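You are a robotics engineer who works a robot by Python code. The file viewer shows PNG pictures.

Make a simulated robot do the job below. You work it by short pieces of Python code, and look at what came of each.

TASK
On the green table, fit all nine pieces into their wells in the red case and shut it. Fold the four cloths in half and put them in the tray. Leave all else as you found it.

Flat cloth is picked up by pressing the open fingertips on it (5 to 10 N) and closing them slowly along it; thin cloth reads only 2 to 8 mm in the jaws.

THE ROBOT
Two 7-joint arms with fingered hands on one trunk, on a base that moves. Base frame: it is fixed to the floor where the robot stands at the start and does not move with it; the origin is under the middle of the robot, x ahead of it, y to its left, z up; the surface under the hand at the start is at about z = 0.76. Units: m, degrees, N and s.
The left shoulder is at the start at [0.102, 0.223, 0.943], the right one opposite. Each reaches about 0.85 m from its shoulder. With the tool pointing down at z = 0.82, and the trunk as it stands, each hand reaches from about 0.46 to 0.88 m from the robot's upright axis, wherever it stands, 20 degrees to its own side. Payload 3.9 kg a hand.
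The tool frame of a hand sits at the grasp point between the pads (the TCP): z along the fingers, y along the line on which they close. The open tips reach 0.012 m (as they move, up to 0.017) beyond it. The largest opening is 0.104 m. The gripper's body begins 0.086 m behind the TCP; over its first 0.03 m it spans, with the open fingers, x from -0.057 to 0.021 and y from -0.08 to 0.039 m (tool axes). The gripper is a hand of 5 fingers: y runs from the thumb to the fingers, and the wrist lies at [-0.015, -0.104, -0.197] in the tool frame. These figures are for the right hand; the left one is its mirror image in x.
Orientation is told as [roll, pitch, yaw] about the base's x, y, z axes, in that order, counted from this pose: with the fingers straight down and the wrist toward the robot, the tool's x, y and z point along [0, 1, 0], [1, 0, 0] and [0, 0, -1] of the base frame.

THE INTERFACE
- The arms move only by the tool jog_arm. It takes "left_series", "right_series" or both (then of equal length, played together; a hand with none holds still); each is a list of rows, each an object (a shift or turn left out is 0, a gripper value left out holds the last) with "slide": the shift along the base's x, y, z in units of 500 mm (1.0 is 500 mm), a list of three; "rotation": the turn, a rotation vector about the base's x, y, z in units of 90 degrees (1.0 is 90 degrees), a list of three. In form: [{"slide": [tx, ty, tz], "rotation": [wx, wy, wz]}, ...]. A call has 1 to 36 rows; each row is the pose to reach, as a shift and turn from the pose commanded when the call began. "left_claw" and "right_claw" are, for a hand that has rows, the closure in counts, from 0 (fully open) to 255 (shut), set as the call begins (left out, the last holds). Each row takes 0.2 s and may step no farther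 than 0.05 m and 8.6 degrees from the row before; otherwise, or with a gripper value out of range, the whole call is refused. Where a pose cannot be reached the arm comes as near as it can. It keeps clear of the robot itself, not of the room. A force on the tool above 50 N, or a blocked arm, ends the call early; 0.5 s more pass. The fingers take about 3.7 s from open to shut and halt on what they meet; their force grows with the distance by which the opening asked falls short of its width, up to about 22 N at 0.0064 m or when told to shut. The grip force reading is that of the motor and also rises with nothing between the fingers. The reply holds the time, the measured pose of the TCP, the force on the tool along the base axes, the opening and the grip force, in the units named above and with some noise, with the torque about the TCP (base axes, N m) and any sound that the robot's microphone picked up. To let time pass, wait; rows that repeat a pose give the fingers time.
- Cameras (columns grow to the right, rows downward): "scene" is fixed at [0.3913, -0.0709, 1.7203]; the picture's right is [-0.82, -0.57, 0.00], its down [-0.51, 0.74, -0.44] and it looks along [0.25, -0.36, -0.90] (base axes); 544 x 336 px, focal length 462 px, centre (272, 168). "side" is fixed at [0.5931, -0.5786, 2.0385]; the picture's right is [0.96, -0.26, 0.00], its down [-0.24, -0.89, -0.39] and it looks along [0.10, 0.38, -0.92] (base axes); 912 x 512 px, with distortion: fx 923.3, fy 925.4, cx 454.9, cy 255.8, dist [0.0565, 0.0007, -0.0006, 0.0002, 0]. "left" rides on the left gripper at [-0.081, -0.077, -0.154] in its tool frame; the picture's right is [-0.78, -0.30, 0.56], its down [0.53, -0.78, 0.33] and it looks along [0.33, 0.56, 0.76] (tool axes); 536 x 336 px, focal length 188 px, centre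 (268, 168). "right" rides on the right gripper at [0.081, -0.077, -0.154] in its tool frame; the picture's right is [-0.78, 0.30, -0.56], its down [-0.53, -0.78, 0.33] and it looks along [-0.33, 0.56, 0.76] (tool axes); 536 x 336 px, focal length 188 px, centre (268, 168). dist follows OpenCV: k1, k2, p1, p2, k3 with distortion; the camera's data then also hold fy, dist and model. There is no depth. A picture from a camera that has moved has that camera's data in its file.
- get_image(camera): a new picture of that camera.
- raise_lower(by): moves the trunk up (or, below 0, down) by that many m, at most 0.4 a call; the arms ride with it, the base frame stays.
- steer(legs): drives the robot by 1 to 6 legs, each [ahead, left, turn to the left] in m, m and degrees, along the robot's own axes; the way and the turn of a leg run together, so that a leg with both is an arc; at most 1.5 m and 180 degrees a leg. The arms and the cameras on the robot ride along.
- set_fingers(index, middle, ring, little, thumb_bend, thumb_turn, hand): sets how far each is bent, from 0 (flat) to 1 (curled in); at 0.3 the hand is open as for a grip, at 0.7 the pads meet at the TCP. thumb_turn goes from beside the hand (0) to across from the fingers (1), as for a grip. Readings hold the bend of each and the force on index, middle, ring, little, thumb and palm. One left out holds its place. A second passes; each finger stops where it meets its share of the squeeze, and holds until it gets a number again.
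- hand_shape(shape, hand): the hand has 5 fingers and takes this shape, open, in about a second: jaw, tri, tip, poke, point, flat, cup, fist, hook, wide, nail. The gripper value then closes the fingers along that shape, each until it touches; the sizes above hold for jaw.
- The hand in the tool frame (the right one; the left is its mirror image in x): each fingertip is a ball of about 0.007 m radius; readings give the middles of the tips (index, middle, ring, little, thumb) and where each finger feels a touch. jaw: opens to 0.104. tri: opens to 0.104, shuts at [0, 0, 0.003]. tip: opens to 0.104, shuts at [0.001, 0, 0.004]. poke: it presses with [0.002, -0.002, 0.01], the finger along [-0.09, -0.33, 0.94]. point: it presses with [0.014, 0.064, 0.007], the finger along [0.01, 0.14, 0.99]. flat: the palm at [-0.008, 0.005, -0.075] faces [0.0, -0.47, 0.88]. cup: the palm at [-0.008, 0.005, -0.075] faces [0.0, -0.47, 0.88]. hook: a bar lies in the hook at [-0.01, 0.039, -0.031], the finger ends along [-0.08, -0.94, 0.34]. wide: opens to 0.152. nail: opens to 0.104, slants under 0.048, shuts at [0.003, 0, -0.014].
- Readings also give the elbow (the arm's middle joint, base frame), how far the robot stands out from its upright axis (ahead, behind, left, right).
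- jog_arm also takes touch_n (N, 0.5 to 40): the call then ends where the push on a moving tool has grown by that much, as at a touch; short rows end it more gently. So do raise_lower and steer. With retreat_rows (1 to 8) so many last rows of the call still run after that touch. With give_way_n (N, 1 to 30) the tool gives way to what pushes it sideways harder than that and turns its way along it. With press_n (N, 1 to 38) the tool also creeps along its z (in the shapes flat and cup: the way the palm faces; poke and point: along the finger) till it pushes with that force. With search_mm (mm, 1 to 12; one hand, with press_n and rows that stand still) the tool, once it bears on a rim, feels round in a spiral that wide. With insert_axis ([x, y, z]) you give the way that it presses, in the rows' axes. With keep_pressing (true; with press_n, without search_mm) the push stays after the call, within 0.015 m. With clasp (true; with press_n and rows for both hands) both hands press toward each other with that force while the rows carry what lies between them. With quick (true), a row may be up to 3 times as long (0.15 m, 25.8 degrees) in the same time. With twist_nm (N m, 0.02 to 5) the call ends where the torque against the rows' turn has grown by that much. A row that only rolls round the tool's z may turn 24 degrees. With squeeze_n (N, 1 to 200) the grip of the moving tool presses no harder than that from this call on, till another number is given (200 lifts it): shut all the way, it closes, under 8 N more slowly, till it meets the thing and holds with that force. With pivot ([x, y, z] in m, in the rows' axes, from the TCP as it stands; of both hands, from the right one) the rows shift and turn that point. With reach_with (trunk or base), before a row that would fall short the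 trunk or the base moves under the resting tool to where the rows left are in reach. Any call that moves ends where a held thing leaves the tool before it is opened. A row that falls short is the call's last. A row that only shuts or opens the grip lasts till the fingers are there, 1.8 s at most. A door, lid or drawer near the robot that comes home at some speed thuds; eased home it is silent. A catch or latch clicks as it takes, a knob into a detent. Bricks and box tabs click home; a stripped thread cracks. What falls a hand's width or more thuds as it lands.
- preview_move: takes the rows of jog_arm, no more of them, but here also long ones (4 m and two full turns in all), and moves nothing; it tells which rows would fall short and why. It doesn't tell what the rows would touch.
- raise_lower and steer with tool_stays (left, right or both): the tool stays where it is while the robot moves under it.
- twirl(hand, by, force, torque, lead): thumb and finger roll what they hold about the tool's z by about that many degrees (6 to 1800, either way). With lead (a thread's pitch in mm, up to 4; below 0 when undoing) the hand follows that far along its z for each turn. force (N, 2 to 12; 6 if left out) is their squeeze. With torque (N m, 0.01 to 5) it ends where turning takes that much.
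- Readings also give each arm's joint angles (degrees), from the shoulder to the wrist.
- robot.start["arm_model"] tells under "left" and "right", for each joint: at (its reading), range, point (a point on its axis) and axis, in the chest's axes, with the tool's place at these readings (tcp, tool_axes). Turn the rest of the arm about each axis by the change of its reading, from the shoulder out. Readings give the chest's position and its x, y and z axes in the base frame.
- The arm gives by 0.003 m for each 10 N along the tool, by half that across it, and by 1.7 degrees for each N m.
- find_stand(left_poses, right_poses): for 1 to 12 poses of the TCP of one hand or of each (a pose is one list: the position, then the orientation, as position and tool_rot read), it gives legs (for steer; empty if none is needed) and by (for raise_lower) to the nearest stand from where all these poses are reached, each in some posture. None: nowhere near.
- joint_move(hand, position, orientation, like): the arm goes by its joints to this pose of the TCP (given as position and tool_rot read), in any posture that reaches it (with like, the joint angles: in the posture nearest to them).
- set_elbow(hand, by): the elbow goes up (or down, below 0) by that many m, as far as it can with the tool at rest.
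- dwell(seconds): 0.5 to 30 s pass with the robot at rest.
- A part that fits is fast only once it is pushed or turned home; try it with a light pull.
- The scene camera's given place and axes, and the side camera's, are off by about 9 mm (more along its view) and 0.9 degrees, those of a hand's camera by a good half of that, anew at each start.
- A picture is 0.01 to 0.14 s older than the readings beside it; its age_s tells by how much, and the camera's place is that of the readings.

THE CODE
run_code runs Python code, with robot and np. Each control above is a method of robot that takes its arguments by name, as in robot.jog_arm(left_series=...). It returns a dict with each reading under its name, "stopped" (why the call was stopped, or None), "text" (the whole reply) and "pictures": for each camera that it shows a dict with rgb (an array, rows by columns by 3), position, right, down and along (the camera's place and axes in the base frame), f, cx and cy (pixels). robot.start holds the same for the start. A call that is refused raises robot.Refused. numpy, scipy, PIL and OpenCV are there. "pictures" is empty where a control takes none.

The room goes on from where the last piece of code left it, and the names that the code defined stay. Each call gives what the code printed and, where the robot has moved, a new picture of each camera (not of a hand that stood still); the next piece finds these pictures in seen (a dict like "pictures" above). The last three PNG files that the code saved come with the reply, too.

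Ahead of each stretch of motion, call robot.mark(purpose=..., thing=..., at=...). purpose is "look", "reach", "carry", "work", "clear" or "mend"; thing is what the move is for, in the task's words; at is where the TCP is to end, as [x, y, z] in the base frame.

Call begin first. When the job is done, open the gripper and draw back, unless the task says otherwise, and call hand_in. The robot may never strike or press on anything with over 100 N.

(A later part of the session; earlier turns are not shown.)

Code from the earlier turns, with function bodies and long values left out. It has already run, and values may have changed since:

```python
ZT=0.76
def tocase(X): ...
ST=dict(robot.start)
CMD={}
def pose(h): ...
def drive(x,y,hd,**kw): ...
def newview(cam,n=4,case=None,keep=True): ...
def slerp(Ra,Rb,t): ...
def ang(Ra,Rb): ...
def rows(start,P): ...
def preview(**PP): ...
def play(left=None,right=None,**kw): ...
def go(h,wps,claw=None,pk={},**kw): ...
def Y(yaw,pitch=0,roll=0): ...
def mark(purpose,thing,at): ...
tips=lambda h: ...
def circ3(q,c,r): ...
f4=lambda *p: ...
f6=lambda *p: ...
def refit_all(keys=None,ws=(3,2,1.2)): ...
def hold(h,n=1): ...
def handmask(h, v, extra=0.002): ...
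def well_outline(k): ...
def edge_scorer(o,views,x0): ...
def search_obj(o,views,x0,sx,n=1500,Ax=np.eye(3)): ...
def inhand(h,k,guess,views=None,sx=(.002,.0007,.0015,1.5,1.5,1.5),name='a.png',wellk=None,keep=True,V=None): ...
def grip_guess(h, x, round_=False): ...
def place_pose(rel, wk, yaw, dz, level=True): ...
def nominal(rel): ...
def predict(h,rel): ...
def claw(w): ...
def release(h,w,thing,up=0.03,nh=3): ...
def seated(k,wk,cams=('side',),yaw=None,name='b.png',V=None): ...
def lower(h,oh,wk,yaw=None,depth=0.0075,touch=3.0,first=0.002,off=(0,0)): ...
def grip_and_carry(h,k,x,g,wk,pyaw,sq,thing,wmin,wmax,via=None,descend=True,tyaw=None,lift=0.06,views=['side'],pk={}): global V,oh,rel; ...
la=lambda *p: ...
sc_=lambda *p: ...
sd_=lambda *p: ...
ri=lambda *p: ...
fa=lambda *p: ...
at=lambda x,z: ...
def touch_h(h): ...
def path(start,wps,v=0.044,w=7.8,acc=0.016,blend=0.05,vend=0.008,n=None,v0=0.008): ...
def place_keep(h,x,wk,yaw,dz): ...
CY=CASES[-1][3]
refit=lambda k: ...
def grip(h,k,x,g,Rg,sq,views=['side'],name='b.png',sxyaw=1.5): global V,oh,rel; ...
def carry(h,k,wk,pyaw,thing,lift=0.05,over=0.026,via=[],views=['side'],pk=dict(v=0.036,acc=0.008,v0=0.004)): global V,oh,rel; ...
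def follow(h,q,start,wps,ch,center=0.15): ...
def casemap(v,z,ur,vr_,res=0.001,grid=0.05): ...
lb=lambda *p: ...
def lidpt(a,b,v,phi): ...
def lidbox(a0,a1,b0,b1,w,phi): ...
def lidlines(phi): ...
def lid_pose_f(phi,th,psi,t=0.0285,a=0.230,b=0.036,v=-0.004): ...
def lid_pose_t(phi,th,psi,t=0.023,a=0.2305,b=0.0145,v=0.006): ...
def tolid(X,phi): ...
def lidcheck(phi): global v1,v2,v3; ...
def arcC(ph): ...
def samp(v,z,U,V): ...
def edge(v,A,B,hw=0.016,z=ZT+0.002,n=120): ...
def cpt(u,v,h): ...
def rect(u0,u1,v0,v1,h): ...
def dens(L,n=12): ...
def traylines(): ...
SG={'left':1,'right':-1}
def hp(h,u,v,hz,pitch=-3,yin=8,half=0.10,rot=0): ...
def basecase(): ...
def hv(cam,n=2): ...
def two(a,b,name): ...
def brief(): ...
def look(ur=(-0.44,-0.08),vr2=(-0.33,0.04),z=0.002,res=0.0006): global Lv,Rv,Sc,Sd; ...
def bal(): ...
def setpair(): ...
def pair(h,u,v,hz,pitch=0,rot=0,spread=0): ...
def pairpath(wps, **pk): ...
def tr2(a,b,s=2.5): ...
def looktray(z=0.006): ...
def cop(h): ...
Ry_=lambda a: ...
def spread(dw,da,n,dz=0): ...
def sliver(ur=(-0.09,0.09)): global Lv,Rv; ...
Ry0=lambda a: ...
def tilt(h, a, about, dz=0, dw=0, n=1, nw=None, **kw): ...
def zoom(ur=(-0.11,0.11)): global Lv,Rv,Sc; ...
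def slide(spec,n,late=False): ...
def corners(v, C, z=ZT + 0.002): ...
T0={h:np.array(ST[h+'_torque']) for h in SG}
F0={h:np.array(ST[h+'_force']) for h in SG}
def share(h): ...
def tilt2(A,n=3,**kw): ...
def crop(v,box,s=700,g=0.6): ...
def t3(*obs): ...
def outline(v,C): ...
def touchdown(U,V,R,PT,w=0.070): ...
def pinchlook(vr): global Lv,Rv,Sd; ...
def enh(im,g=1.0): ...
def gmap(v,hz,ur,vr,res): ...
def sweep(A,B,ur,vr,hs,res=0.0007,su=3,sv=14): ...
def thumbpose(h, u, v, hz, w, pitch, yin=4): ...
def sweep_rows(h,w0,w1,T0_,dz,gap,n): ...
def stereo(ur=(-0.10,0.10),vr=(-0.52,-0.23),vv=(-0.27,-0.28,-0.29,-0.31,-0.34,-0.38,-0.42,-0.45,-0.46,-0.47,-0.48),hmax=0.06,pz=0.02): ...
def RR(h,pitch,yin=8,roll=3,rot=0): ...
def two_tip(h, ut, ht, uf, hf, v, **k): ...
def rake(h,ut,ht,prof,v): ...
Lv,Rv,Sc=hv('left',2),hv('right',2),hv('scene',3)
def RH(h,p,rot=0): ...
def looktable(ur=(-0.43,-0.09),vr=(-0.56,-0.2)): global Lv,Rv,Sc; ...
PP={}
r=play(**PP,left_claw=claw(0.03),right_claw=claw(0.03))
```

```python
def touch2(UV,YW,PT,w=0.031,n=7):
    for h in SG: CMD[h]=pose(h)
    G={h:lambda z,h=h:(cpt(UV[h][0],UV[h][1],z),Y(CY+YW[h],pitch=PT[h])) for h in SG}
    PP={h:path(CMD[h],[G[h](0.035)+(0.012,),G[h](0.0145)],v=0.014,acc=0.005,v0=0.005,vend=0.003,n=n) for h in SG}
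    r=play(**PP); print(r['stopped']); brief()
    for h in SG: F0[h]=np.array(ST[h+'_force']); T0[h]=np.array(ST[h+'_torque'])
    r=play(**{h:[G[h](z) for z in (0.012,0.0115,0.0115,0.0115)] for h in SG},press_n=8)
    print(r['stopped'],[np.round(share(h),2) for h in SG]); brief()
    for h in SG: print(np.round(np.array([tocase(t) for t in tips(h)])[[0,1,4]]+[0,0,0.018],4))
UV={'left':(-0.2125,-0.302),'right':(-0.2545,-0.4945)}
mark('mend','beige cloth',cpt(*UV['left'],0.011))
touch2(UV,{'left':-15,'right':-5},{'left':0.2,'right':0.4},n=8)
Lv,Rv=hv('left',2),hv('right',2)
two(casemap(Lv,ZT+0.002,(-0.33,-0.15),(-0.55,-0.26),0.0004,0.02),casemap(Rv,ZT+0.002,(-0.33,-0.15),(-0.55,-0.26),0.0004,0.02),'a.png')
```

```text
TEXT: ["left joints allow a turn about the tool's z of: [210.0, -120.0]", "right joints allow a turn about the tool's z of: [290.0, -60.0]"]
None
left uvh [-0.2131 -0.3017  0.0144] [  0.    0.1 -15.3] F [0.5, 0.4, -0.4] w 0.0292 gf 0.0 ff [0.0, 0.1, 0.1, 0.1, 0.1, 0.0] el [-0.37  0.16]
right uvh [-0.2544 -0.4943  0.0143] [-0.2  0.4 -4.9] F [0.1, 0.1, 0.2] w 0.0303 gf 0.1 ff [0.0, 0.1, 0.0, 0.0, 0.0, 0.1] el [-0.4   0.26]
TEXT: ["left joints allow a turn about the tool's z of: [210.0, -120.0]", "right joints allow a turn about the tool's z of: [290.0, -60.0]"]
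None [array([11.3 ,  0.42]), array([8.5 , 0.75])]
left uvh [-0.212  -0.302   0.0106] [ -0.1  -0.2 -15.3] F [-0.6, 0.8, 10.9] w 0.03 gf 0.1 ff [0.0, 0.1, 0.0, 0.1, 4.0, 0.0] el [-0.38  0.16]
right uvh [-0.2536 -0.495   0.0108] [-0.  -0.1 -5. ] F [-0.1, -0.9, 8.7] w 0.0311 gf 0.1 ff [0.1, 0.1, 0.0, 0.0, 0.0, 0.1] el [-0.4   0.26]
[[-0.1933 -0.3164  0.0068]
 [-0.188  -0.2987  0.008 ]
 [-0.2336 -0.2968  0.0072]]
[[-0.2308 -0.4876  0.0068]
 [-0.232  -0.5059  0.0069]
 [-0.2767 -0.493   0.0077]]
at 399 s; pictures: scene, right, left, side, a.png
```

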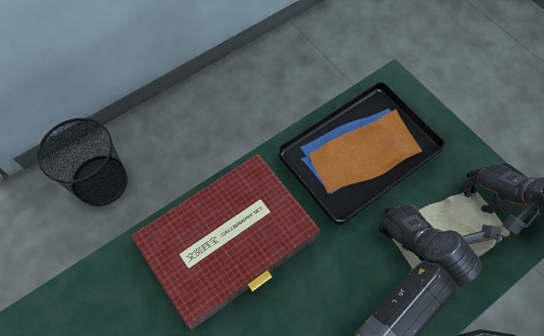

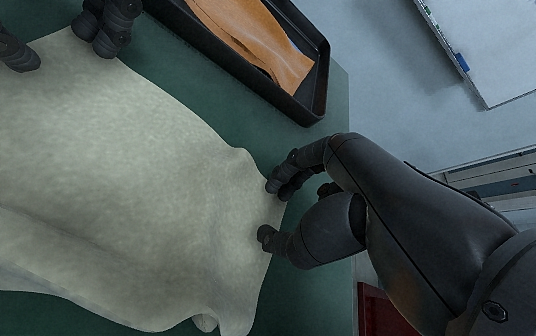

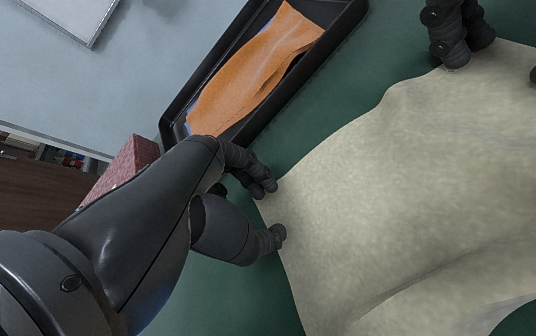

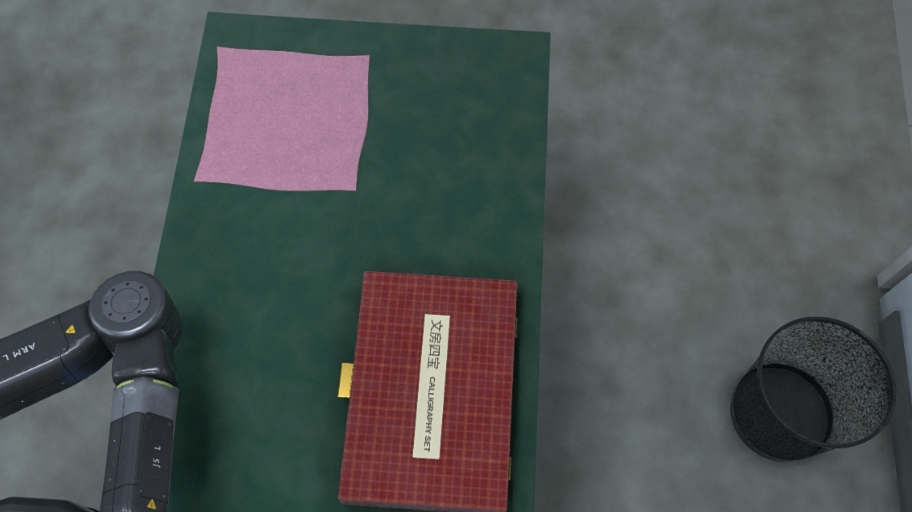

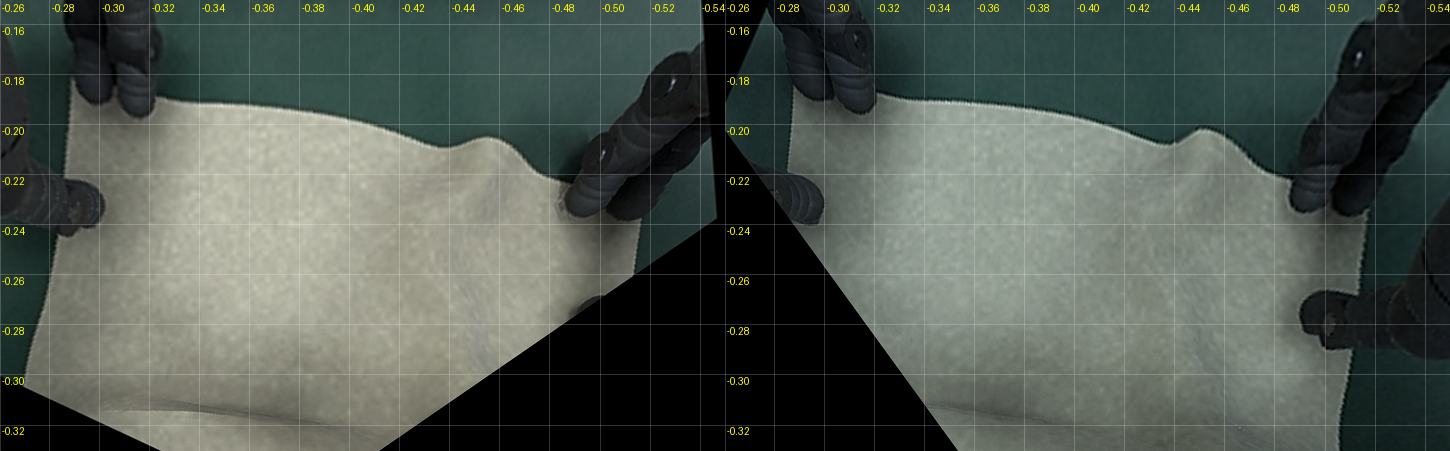

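```python
t0=ST['clock']
r=play(left=hold('left',2),right=hold('right',2),left_claw=255,right_claw=255,press_n=8)
print(r['stopped'],ST['clock']-t0); brief()
for h in SG: print(np.round(np.array([tocase(t) for t in tips(h)])[[0,1,4]]+[0,0,0.018],4))
Lv,Rv=hv('left',2),hv('right',2)
two(casemap(Lv,ZT+0.002,(-0.33,-0.15),(-0.55,-0.26),0.0004,0.02),casemap(Rv,ZT+0.002,(-0.33,-0.15),(-0.55,-0.26),0.0004,0.02),'a.png')
two(crop(Rv,(20,0,160,140),700,0.7),crop(Lv,(396,0,536,140),700,0.7),'b.png')
two(crop(Lv,(215,140,335,260),600,0.6),crop(Rv,(205,140,325,260),600,0.6),'c.png')
```

```text
TEXT: ["left joints allow a turn about the tool's z of: [210.0, -120.0]", "right joints allow a turn about the tool's z of: [290.0, -60.0]"]
None 3.099999999999966
left uvh [-0.2119 -0.3019  0.0095] [  0.   -0.3 -15.3] F [0.0, 0.3, 7.7] w 0.0015 gf 21.7 ff [0.0, 0.4, 0.0, 0.0, 0.0, 0.0] el [-0.38  0.16]
right uvh [-0.2541 -0.494   0.0098] [-0.1  0.1 -4.8] F [-0.4, 2.0, 9.5] w 0.0041 gf 20.9 ff [0.1, 0.0, 0.1, 0.0, 0.0, 0.0] el [-0.4   0.26]
[[-0.2045 -0.314   0.0066]
 [-0.2081 -0.2955  0.0061]
 [-0.2132 -0.3052  0.0081]]
[[-0.2452 -0.4876  0.0092]
 [-0.2514 -0.5031  0.0069]
 [-0.2603 -0.4934  0.0078]]
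at 402 s; pictures: scene, right, left, side, a.png, b.png, c.png
```

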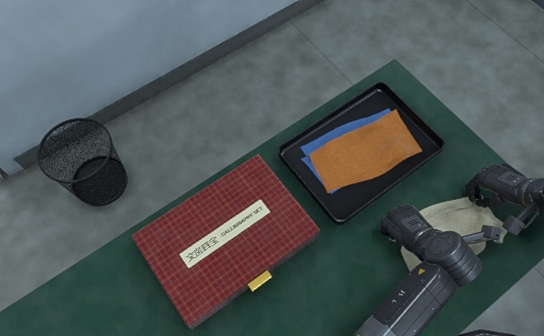

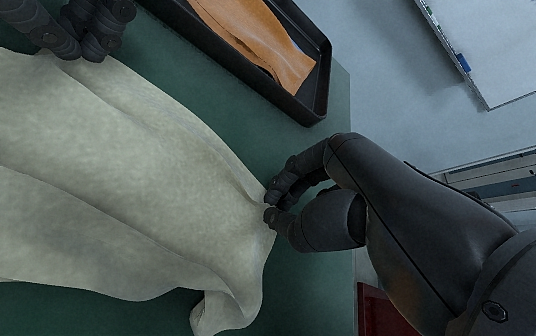

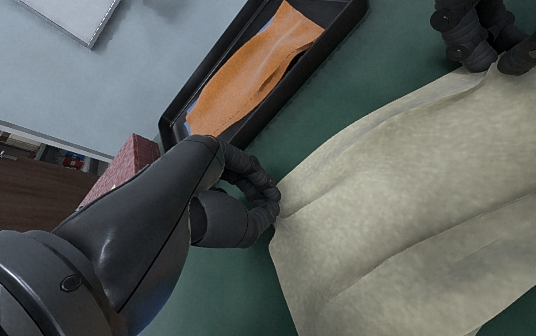

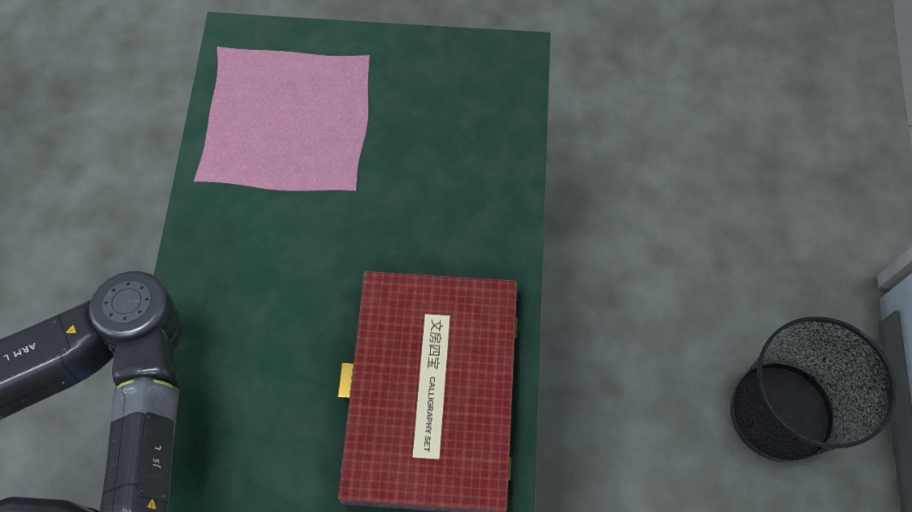

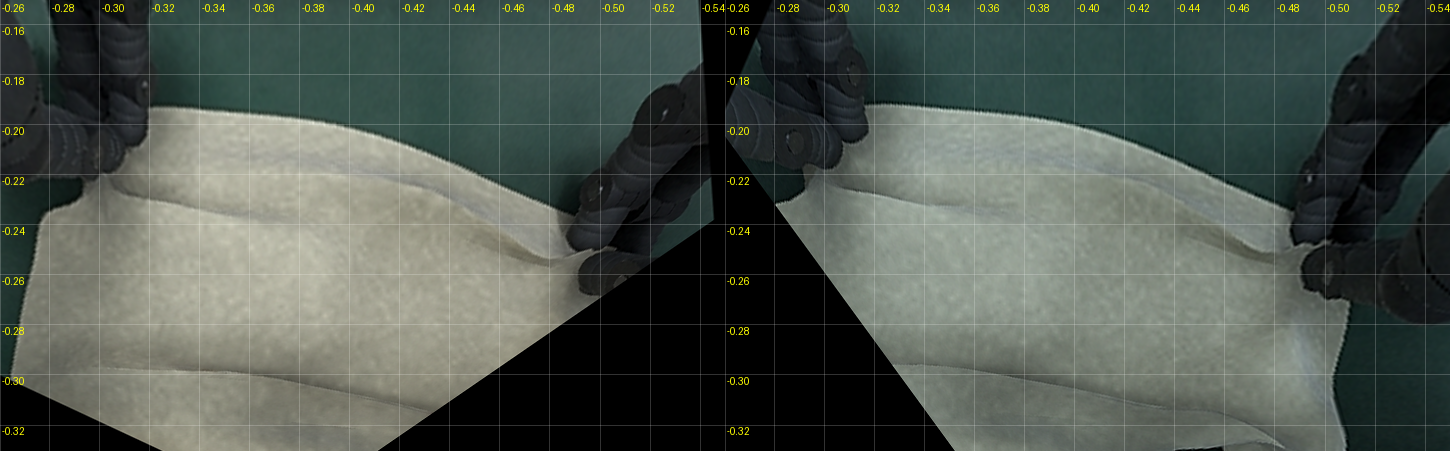

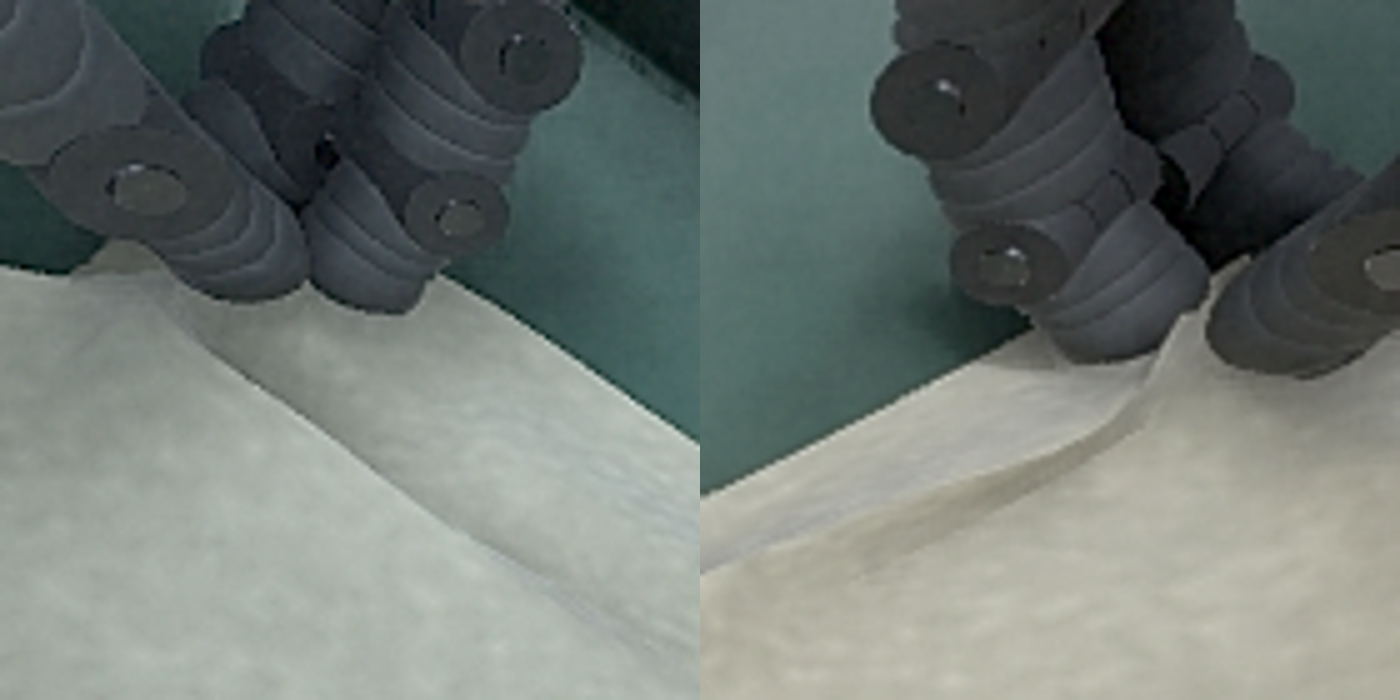

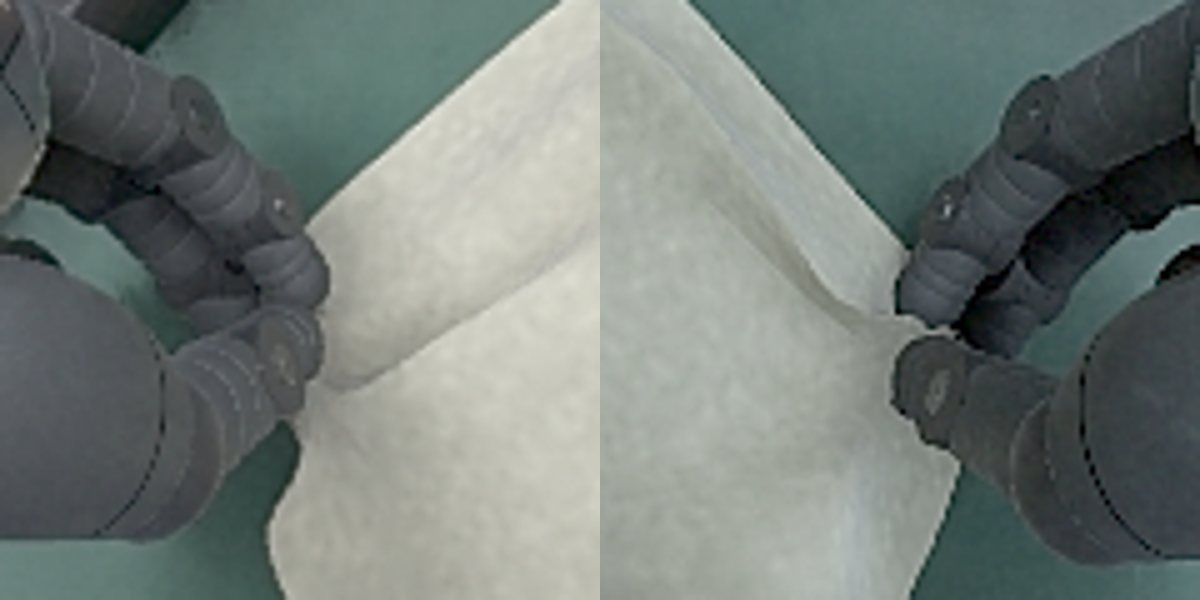

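```python
for h in SG: CMD[h]=pose(h)
PP={h:path(CMD[h],[(CMD[h][0]+[0,0,0.033],CMD[h][1])],v=0.01,acc=0.004,v0=0.003,vend=0.004,n=5) for h in SG}
r=play(**PP); print(r['stopped']); brief()
Lv,Rv=hv('left',2),hv('right',2)
two(casemap(Lv,ZT+0.002,(-0.33,-0.15),(-0.55,-0.26),0.0004,0.02),casemap(Rv,ZT+0.002,(-0.33,-0.15),(-0.55,-0.26),0.0004,0.02),'a.png')
two(crop(Rv,(0,0,160,160),700,0.7),crop(Lv,(376,0,536,160),700,0.7),'b.png')
```

```text
TEXT: ["left joints allow a turn about the tool's z of: [210.0, -140.0]", "right joints allow a turn about the tool's z of: [300.0, -60.0]"]
None
left uvh [-0.2129 -0.3013  0.0377] [  0.1   0.1 -15.3] F [0.4, 0.5, -0.3] w 0.0011 gf 22.0 ff [0.1, 0.1, 0.1, 0.0, 0.1, 0.0] el [-0.37  0.17]
right uvh [-0.2541 -0.4947  0.0387] [-0.2  0.3 -4.9] F [0.1, 0.3, 0.2] w 0.0022 gf 21.5 ff [0.0, 0.0, 0.0, 0.0, 0.0, 0.0] el [-0.41  0.27]
at 404 s; pictures: scene, right, left, side, a.png, b.png
```

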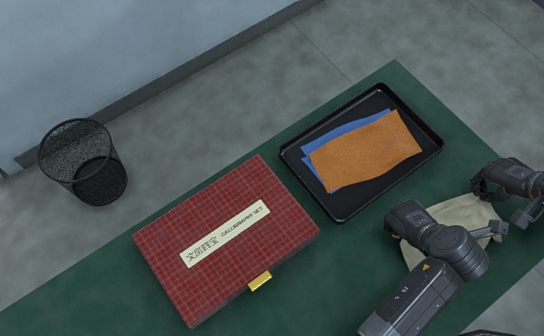

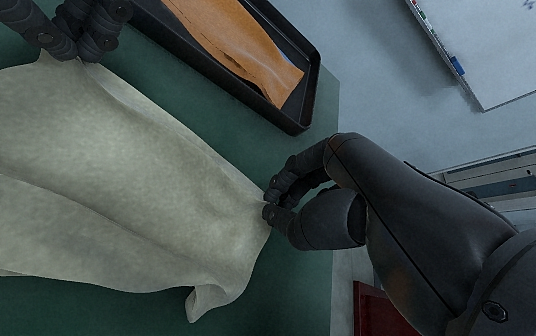

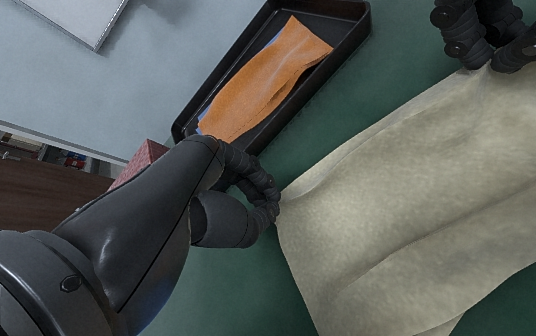

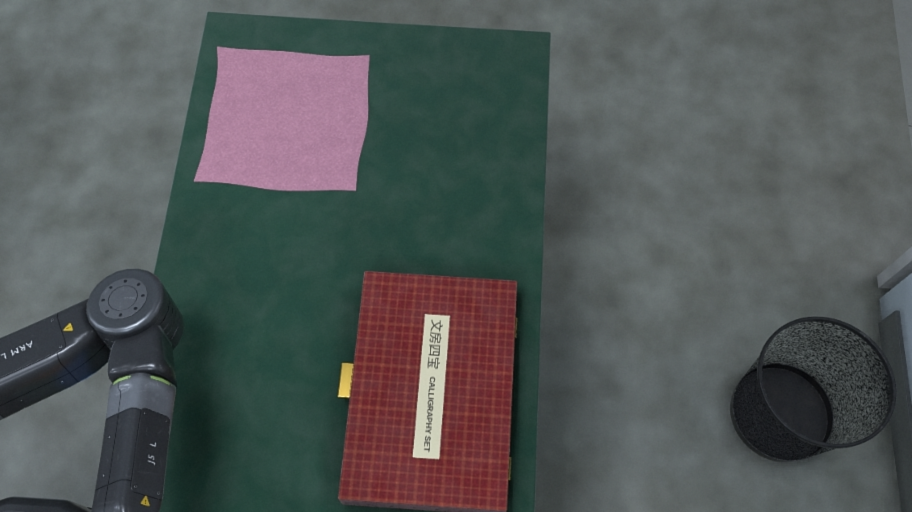

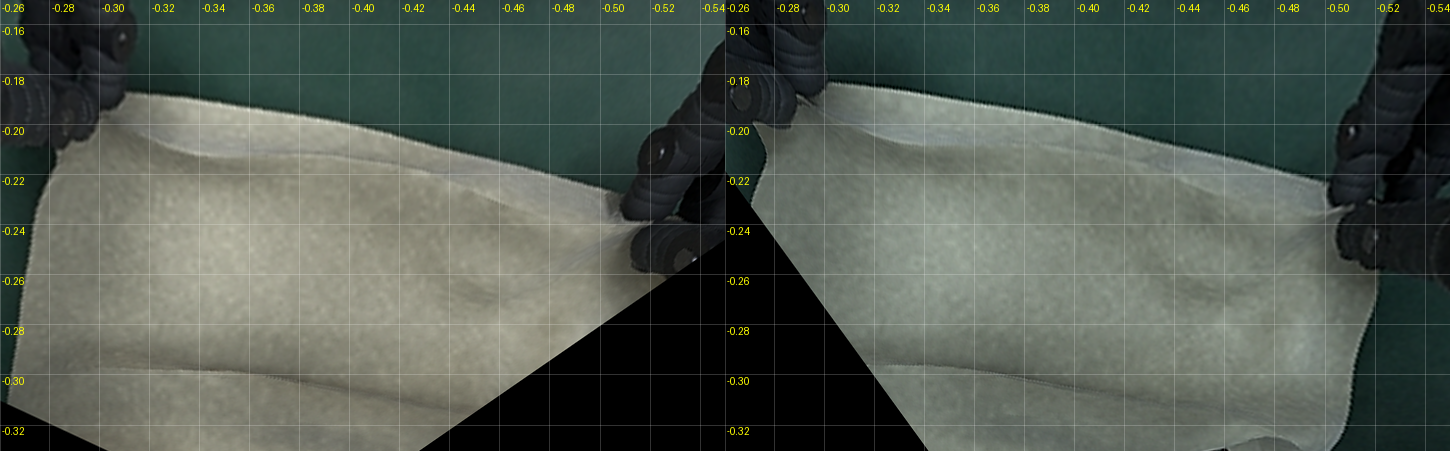

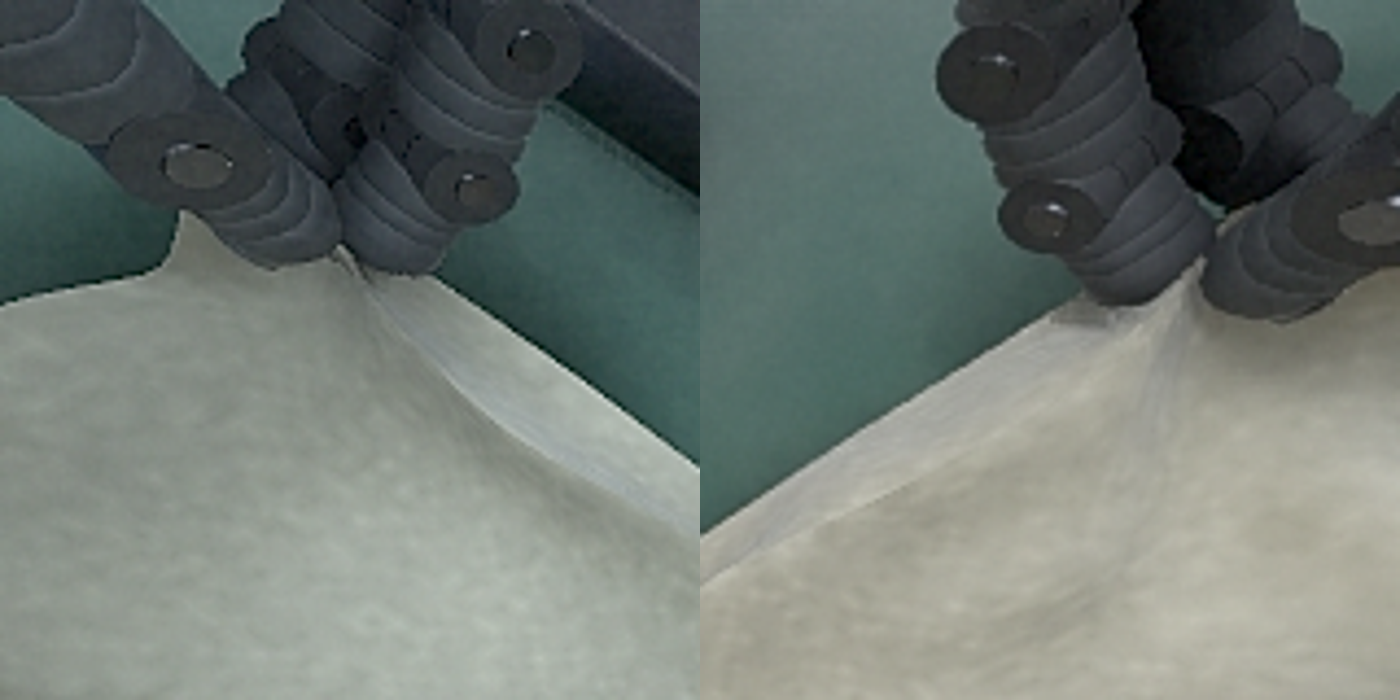

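```python
for h in SG: CMD[h]=pose(h)
S0=setpair()
VT=-0.373
PP,S=pairpath([S0,(S0[0],S0[1]+0.005,0.16,0,S0[4]*0.6,0.05),(-0.17,VT,0.275,-4,-2,0.06),(0.0,VT,0.285,-9,-2,0.04),(0.075,VT,0.262,-15,-2)],v=0.032,acc=0.006,v0=0.004,vend=0.003)
n=len(S); print(n)
PP={h:[pair(h,*s,spread=0.006*min(1,(i+1)/8)) for i,s in enumerate(S)] for h in SG}
r=robot.preview_move(left_series=rows(CMD['left'],PP['left']),right_series=rows(CMD['right'],PP['right'])); print(r['text'].split('\nleft fing')[0])
if 'every row' in r['text']:
    mark('mend','beige cloth',PP['left'][-1][0])
    r=play(**PP); print(r['stopped']); brief()
    Lv,Rv,Sc=hv('left',1),hv('right',1),hv('scene',2)
    two(crop(Lv,(200,0,536,336),672,0.8),crop(Rv,(0,0,336,336),672,0.8),'c.png')
    crop(Sc,(270,20,480,230),800,0.8).save('b.png')
```

```text
pair at [-0.2323 -0.3994  0.0361] rot -12.7 span 0.1949
21
every row is in reach
TEXT: ["left joints allow a turn about the tool's z of: [10.0, -10.0]", "right joints allow a turn about the tool's z of: [10.0, 0.0]"]
None
left uvh [ 0.0758 -0.2705  0.2623] [  0.6 -14.7  -4.7] F [0.6, 0.5, -0.6] w 0.0007 gf 21.7 ff [0.0, 0.0, 0.1, 0.0, 0.1, 0.0] el [-0.34  0.3 ]
right uvh [ 0.0703 -0.473   0.2634] [ -2.4 -14.2   6.1] F [-0.3, 0.4, 0.0] w 0.0004 gf 22.0 ff [0.0, 0.0, 0.0, 0.1, 0.1, 0.1] el [-0.35  0.31]
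at 409 s; pictures: scene, right, left, side, c.png, b.png
```

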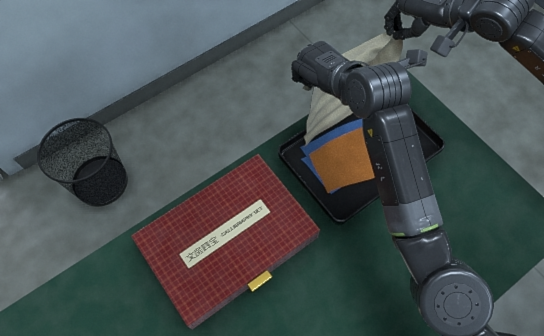

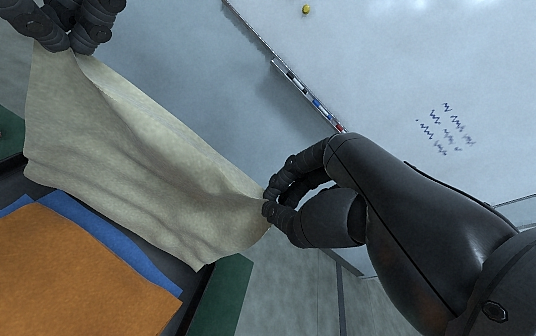

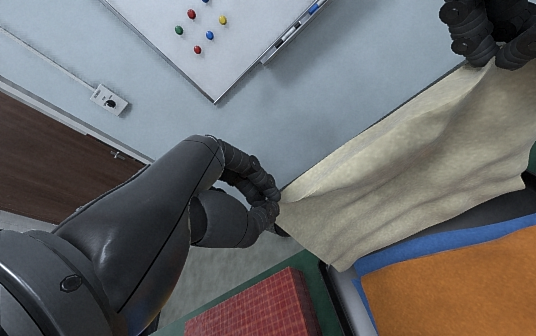

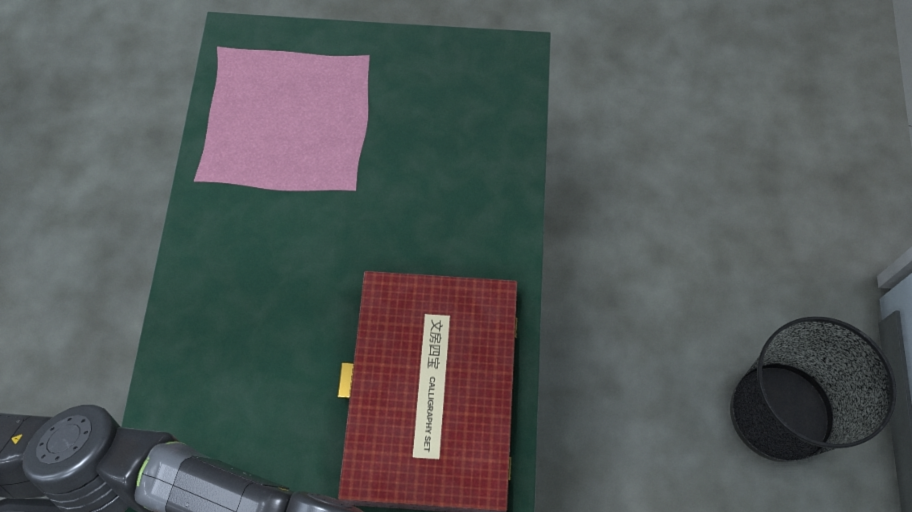

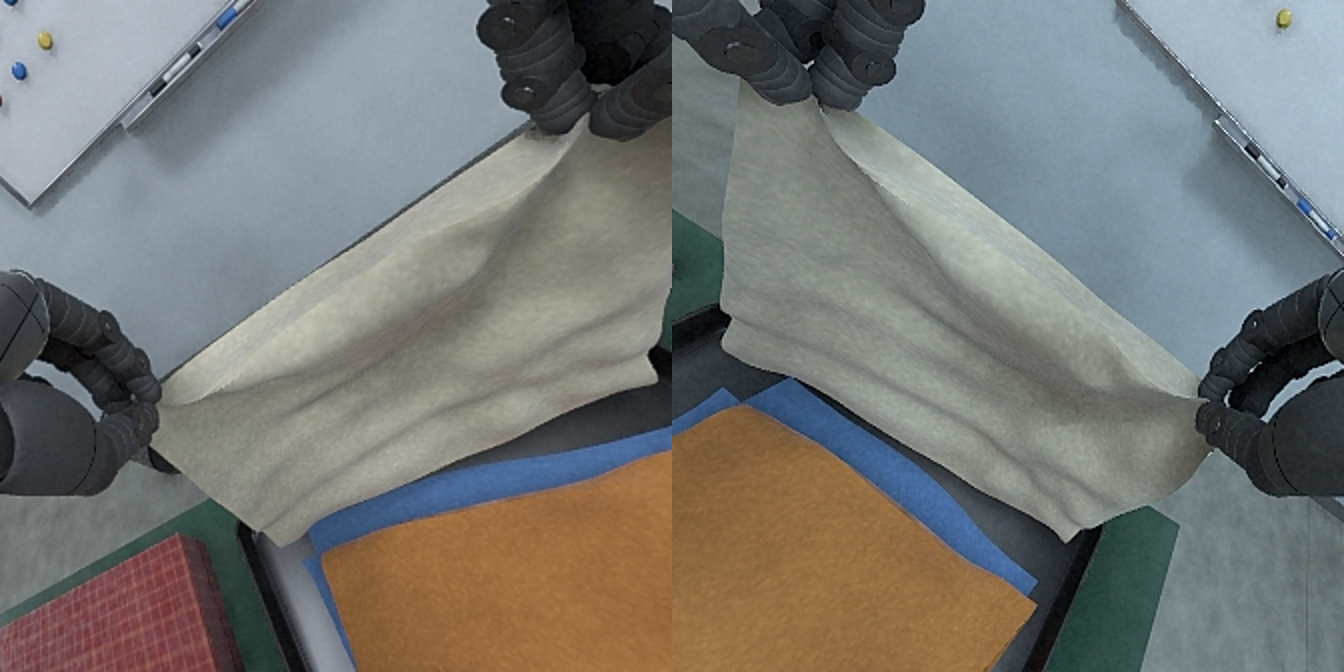

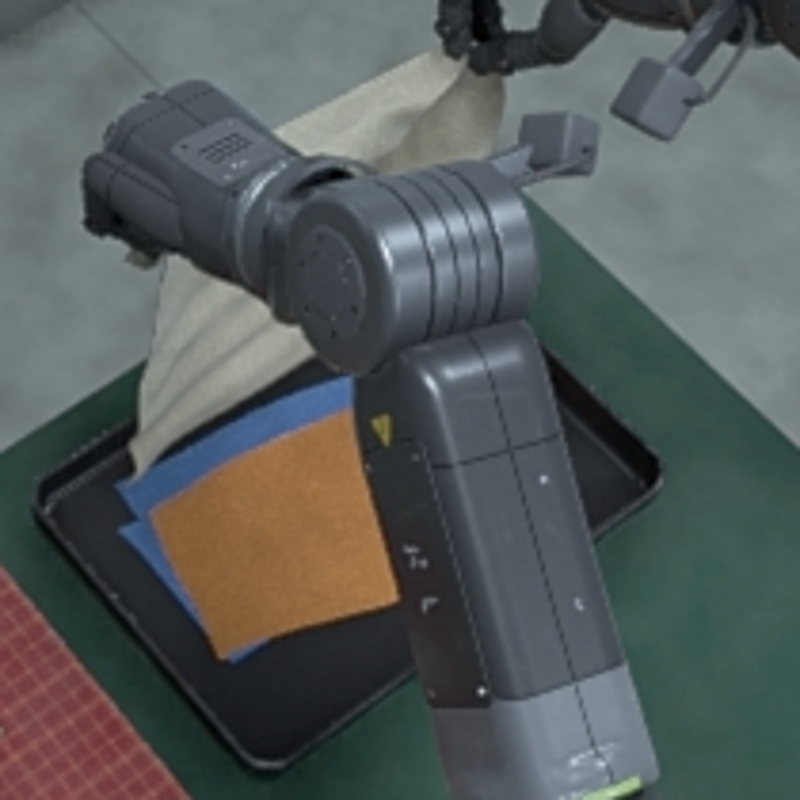

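```python
print('BL',t3((Lv,(340,273)),(Rv,(25,172.5)),(Sc,(304.9,145.5))),t3((Lv,(340,273)),(Sc,(304.9,145.5))))
print('BR',t3((Lv,(529,190)),(Rv,(197.5,271))))
for h in SG: CMD[h]=pose(h)
S1=setpair()
two(casemap(Lv,ZT+0.01,(-0.12,0.13),(-0.55,-0.2),0.0005,0.02),casemap(Rv,ZT+0.01,(-0.12,0.13),(-0.55,-0.2),0.0005,0.02),'a.png')
```

```text
BL (array([ 0.0585, -0.2507,  0.0682]), [array([-1.1, -0.6]), array([-1.2,  1.9]), array([-0.1, -0.4])]) (array([ 0.0581, -0.2512,  0.0661]), [array([-0.1, -0.2]), array([0.1, 0.1])])
BR (array([ 0.0469, -0.4858,  0.0907]), [array([-1.6, -2.3]), array([-1.5,  1.5])])
pair at [ 0.0752 -0.3716  0.2611] rot -2.0 span 0.199
at 409 s; pictures: a.png
```

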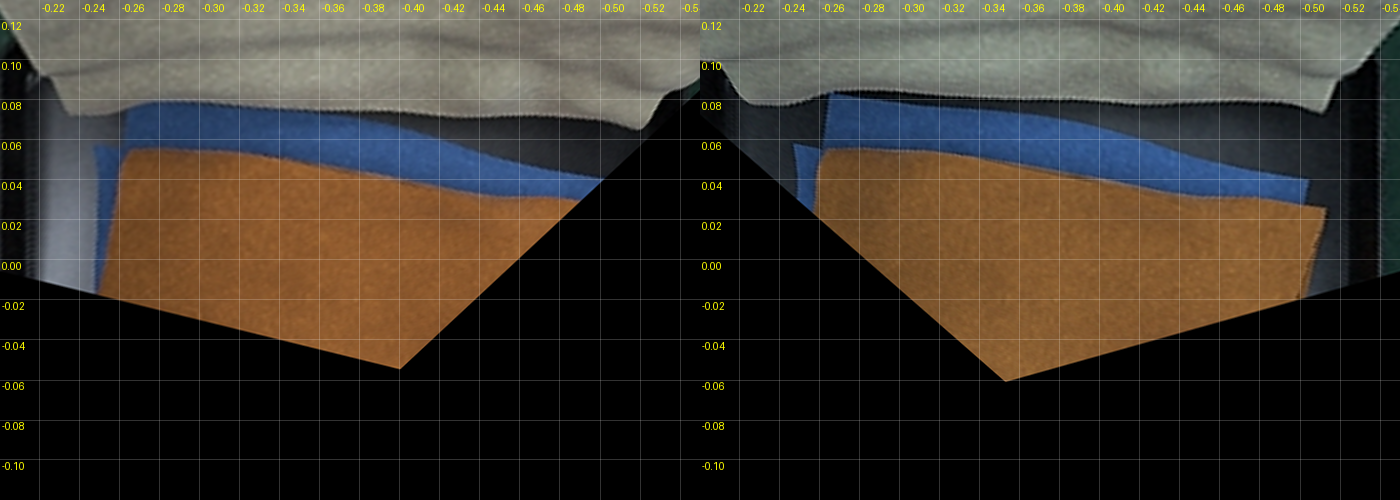

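```python
rot=-3
for u1,pt in ((0.100,-8),(0.095,-7),(0.09,-6)):
    PP,S=pairpath([S1,(u1,VT,0.212,pt,rot,0.008),(u1-0.012,VT,0.198,pt+1,rot,0.008),(u1-0.045,VT,0.183,pt+5,rot,0.01),(u1-0.07,VT,0.162,pt+8,rot)],v=0.012,acc=0.004,v0=0.004,vend=0.003)
    r=robot.preview_move(left_series=rows(CMD['left'],PP['left']),right_series=rows(CMD['right'],PP['right'])); print(u1,len(S),r['text'].split('\nleft fing')[0])
    if 'every row' in r['text']: break
def lookfold(z=0.012):
    global Lv,Rv,Sc
    Lv,Rv,Sc=hv('left',2),hv('right',2),hv('scene',3)
    two(casemap(Lv,ZT+z,(-0.12,0.13),(-0.55,-0.2),0.0005,0.02),casemap(Rv,ZT+z,(-0.12,0.13),(-0.55,-0.2),0.0005,0.02),'a.png')
    two(casemap(Sc,ZT+z,(-0.12,0.13),(-0.55,-0.2),0.0005,0.02),crop(Sc,(270,50,460,230),530,0.8),'b.png')
    two(crop(Lv,(200,0,536,336),672,0.8),crop(Rv,(0,0,336,336),672,0.8),'c.png')
if 'every row' in r['text']:
    r=play(**PP); print(r['stopped']); brief(); lookfold()
```

```text
0.1 14 every row is in reach
TEXT: ["left joints allow a turn about the tool's z of: [60.0, -70.0]", "right joints allow a turn about the tool's z of: [70.0, -20.0]"]
None
left uvh [ 0.0319 -0.2715  0.1631] [  0.3 -14.7  -5.2] F [0.7, 0.5, -0.7] w 0.0007 gf 21.7 ff [0.0, 0.0, 0.0, 0.0, 0.0, 0.0] el [-0.34  0.23]
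right uvh [ 0.0233 -0.4745  0.1647] [ -2.5 -14.4   5. ] F [-0.1, 0.3, 0.1] w 0.0004 gf 21.7 ff [0.0, 0.1, 0.1, 0.0, 0.1, 0.1] el [-0.35  0.29]
at 418 s; pictures: scene, right, left, side, a.png, b.png, c.png
```

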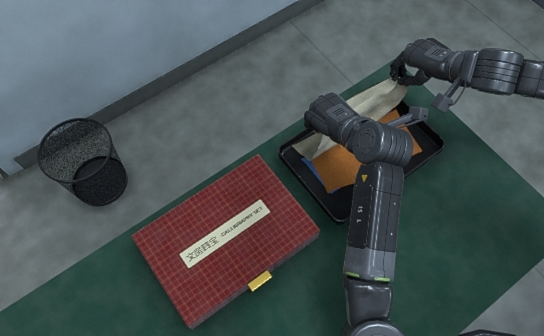

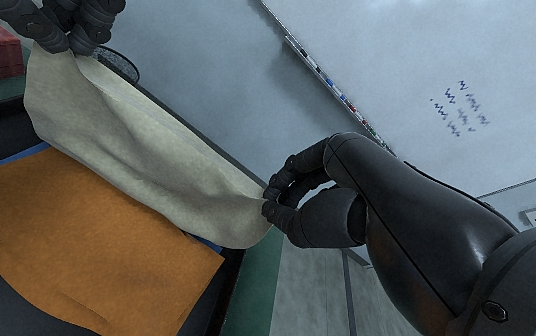

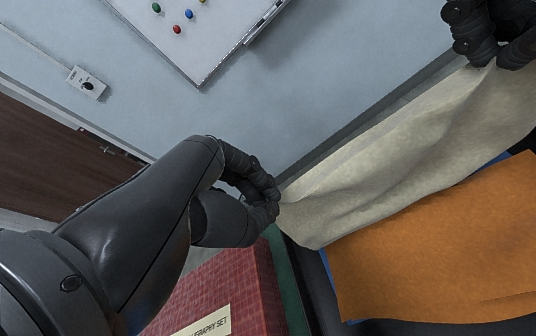

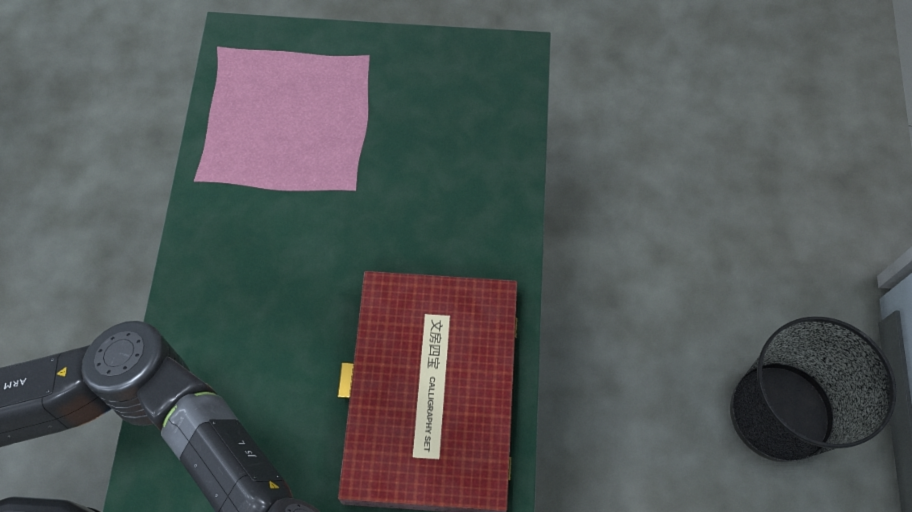

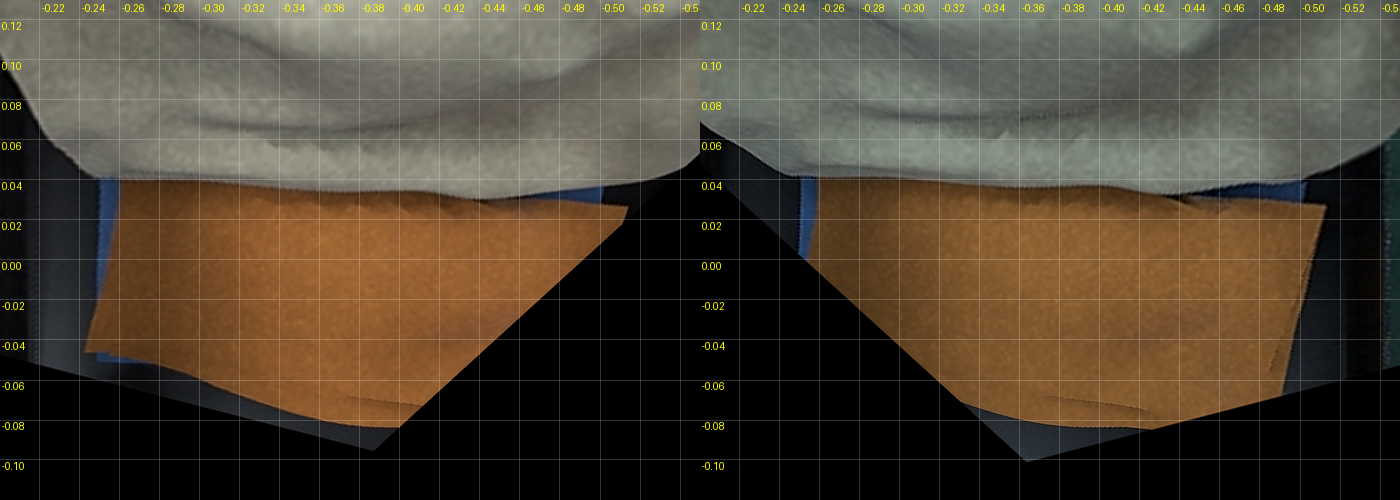

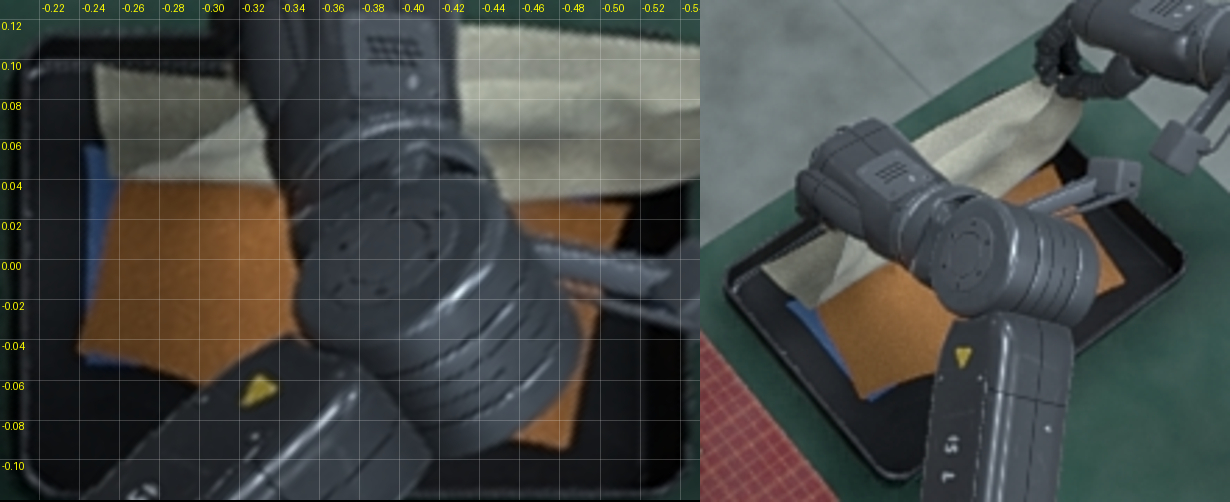

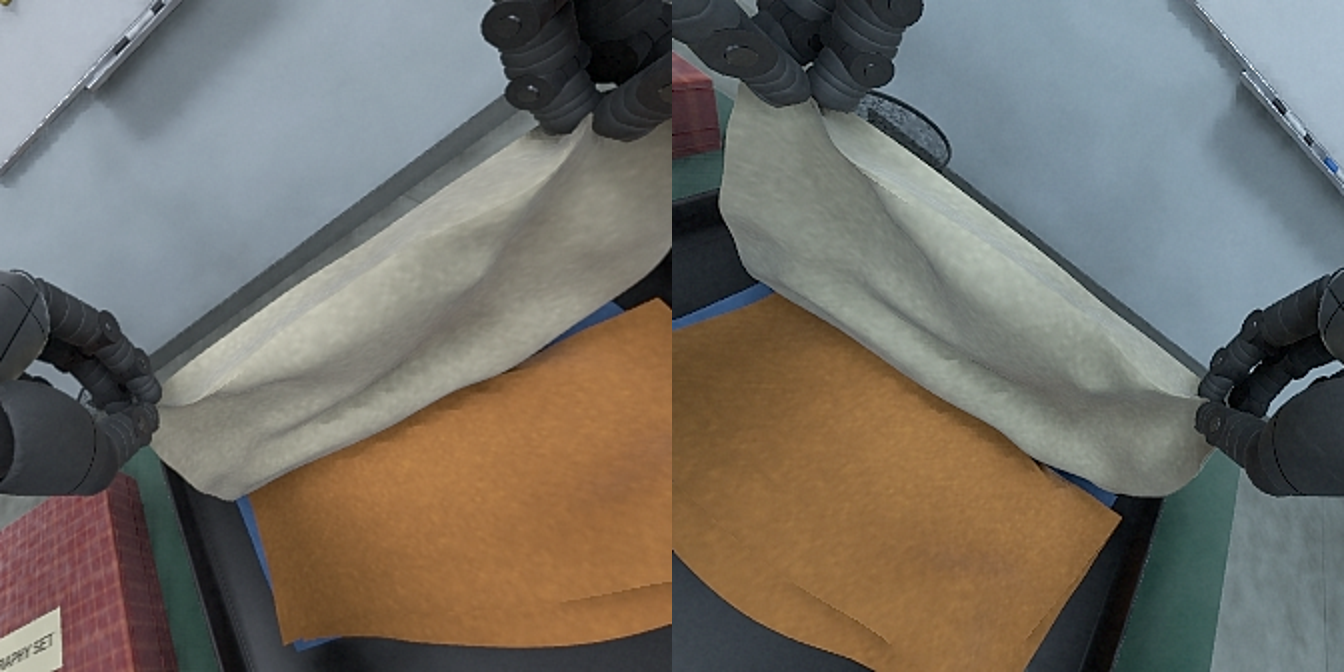

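```python
Sx=S[-1]
PP,S=pairpath([Sx,(-0.032,VT,0.160,6,rot,0.015),(-0.052,VT,0.118,10,rot)],v=0.014,acc=0.004,v0=0.004,vend=0.003)
r=play(**PP); print(r['stopped']); brief(); lookfold()
```

```text
TEXT: ["left joints allow a turn about the tool's z of: [90.0, -90.0]", "right joints allow a turn about the tool's z of: [100.0, -30.0]"]
None
left uvh [-0.0497 -0.272   0.1198] [-0.  -4.9 -5.3] F [0.3, 0.4, -0.4] w 0.0004 gf 21.9 ff [0.0, 0.1, 0.0, 0.0, 0.1, 0.0] el [-0.35  0.22]
right uvh [-0.0581 -0.4742  0.1211] [-0.9 -4.5  4.8] F [0.0, 0.4, 0.4] w 0.0004 gf 22.2 ff [0.0, 0.1, 0.0, 0.0, 0.0, 0.0] el [-0.37  0.29]
at 425 s; pictures: scene, right, left, side, a.png, b.png, c.png
```

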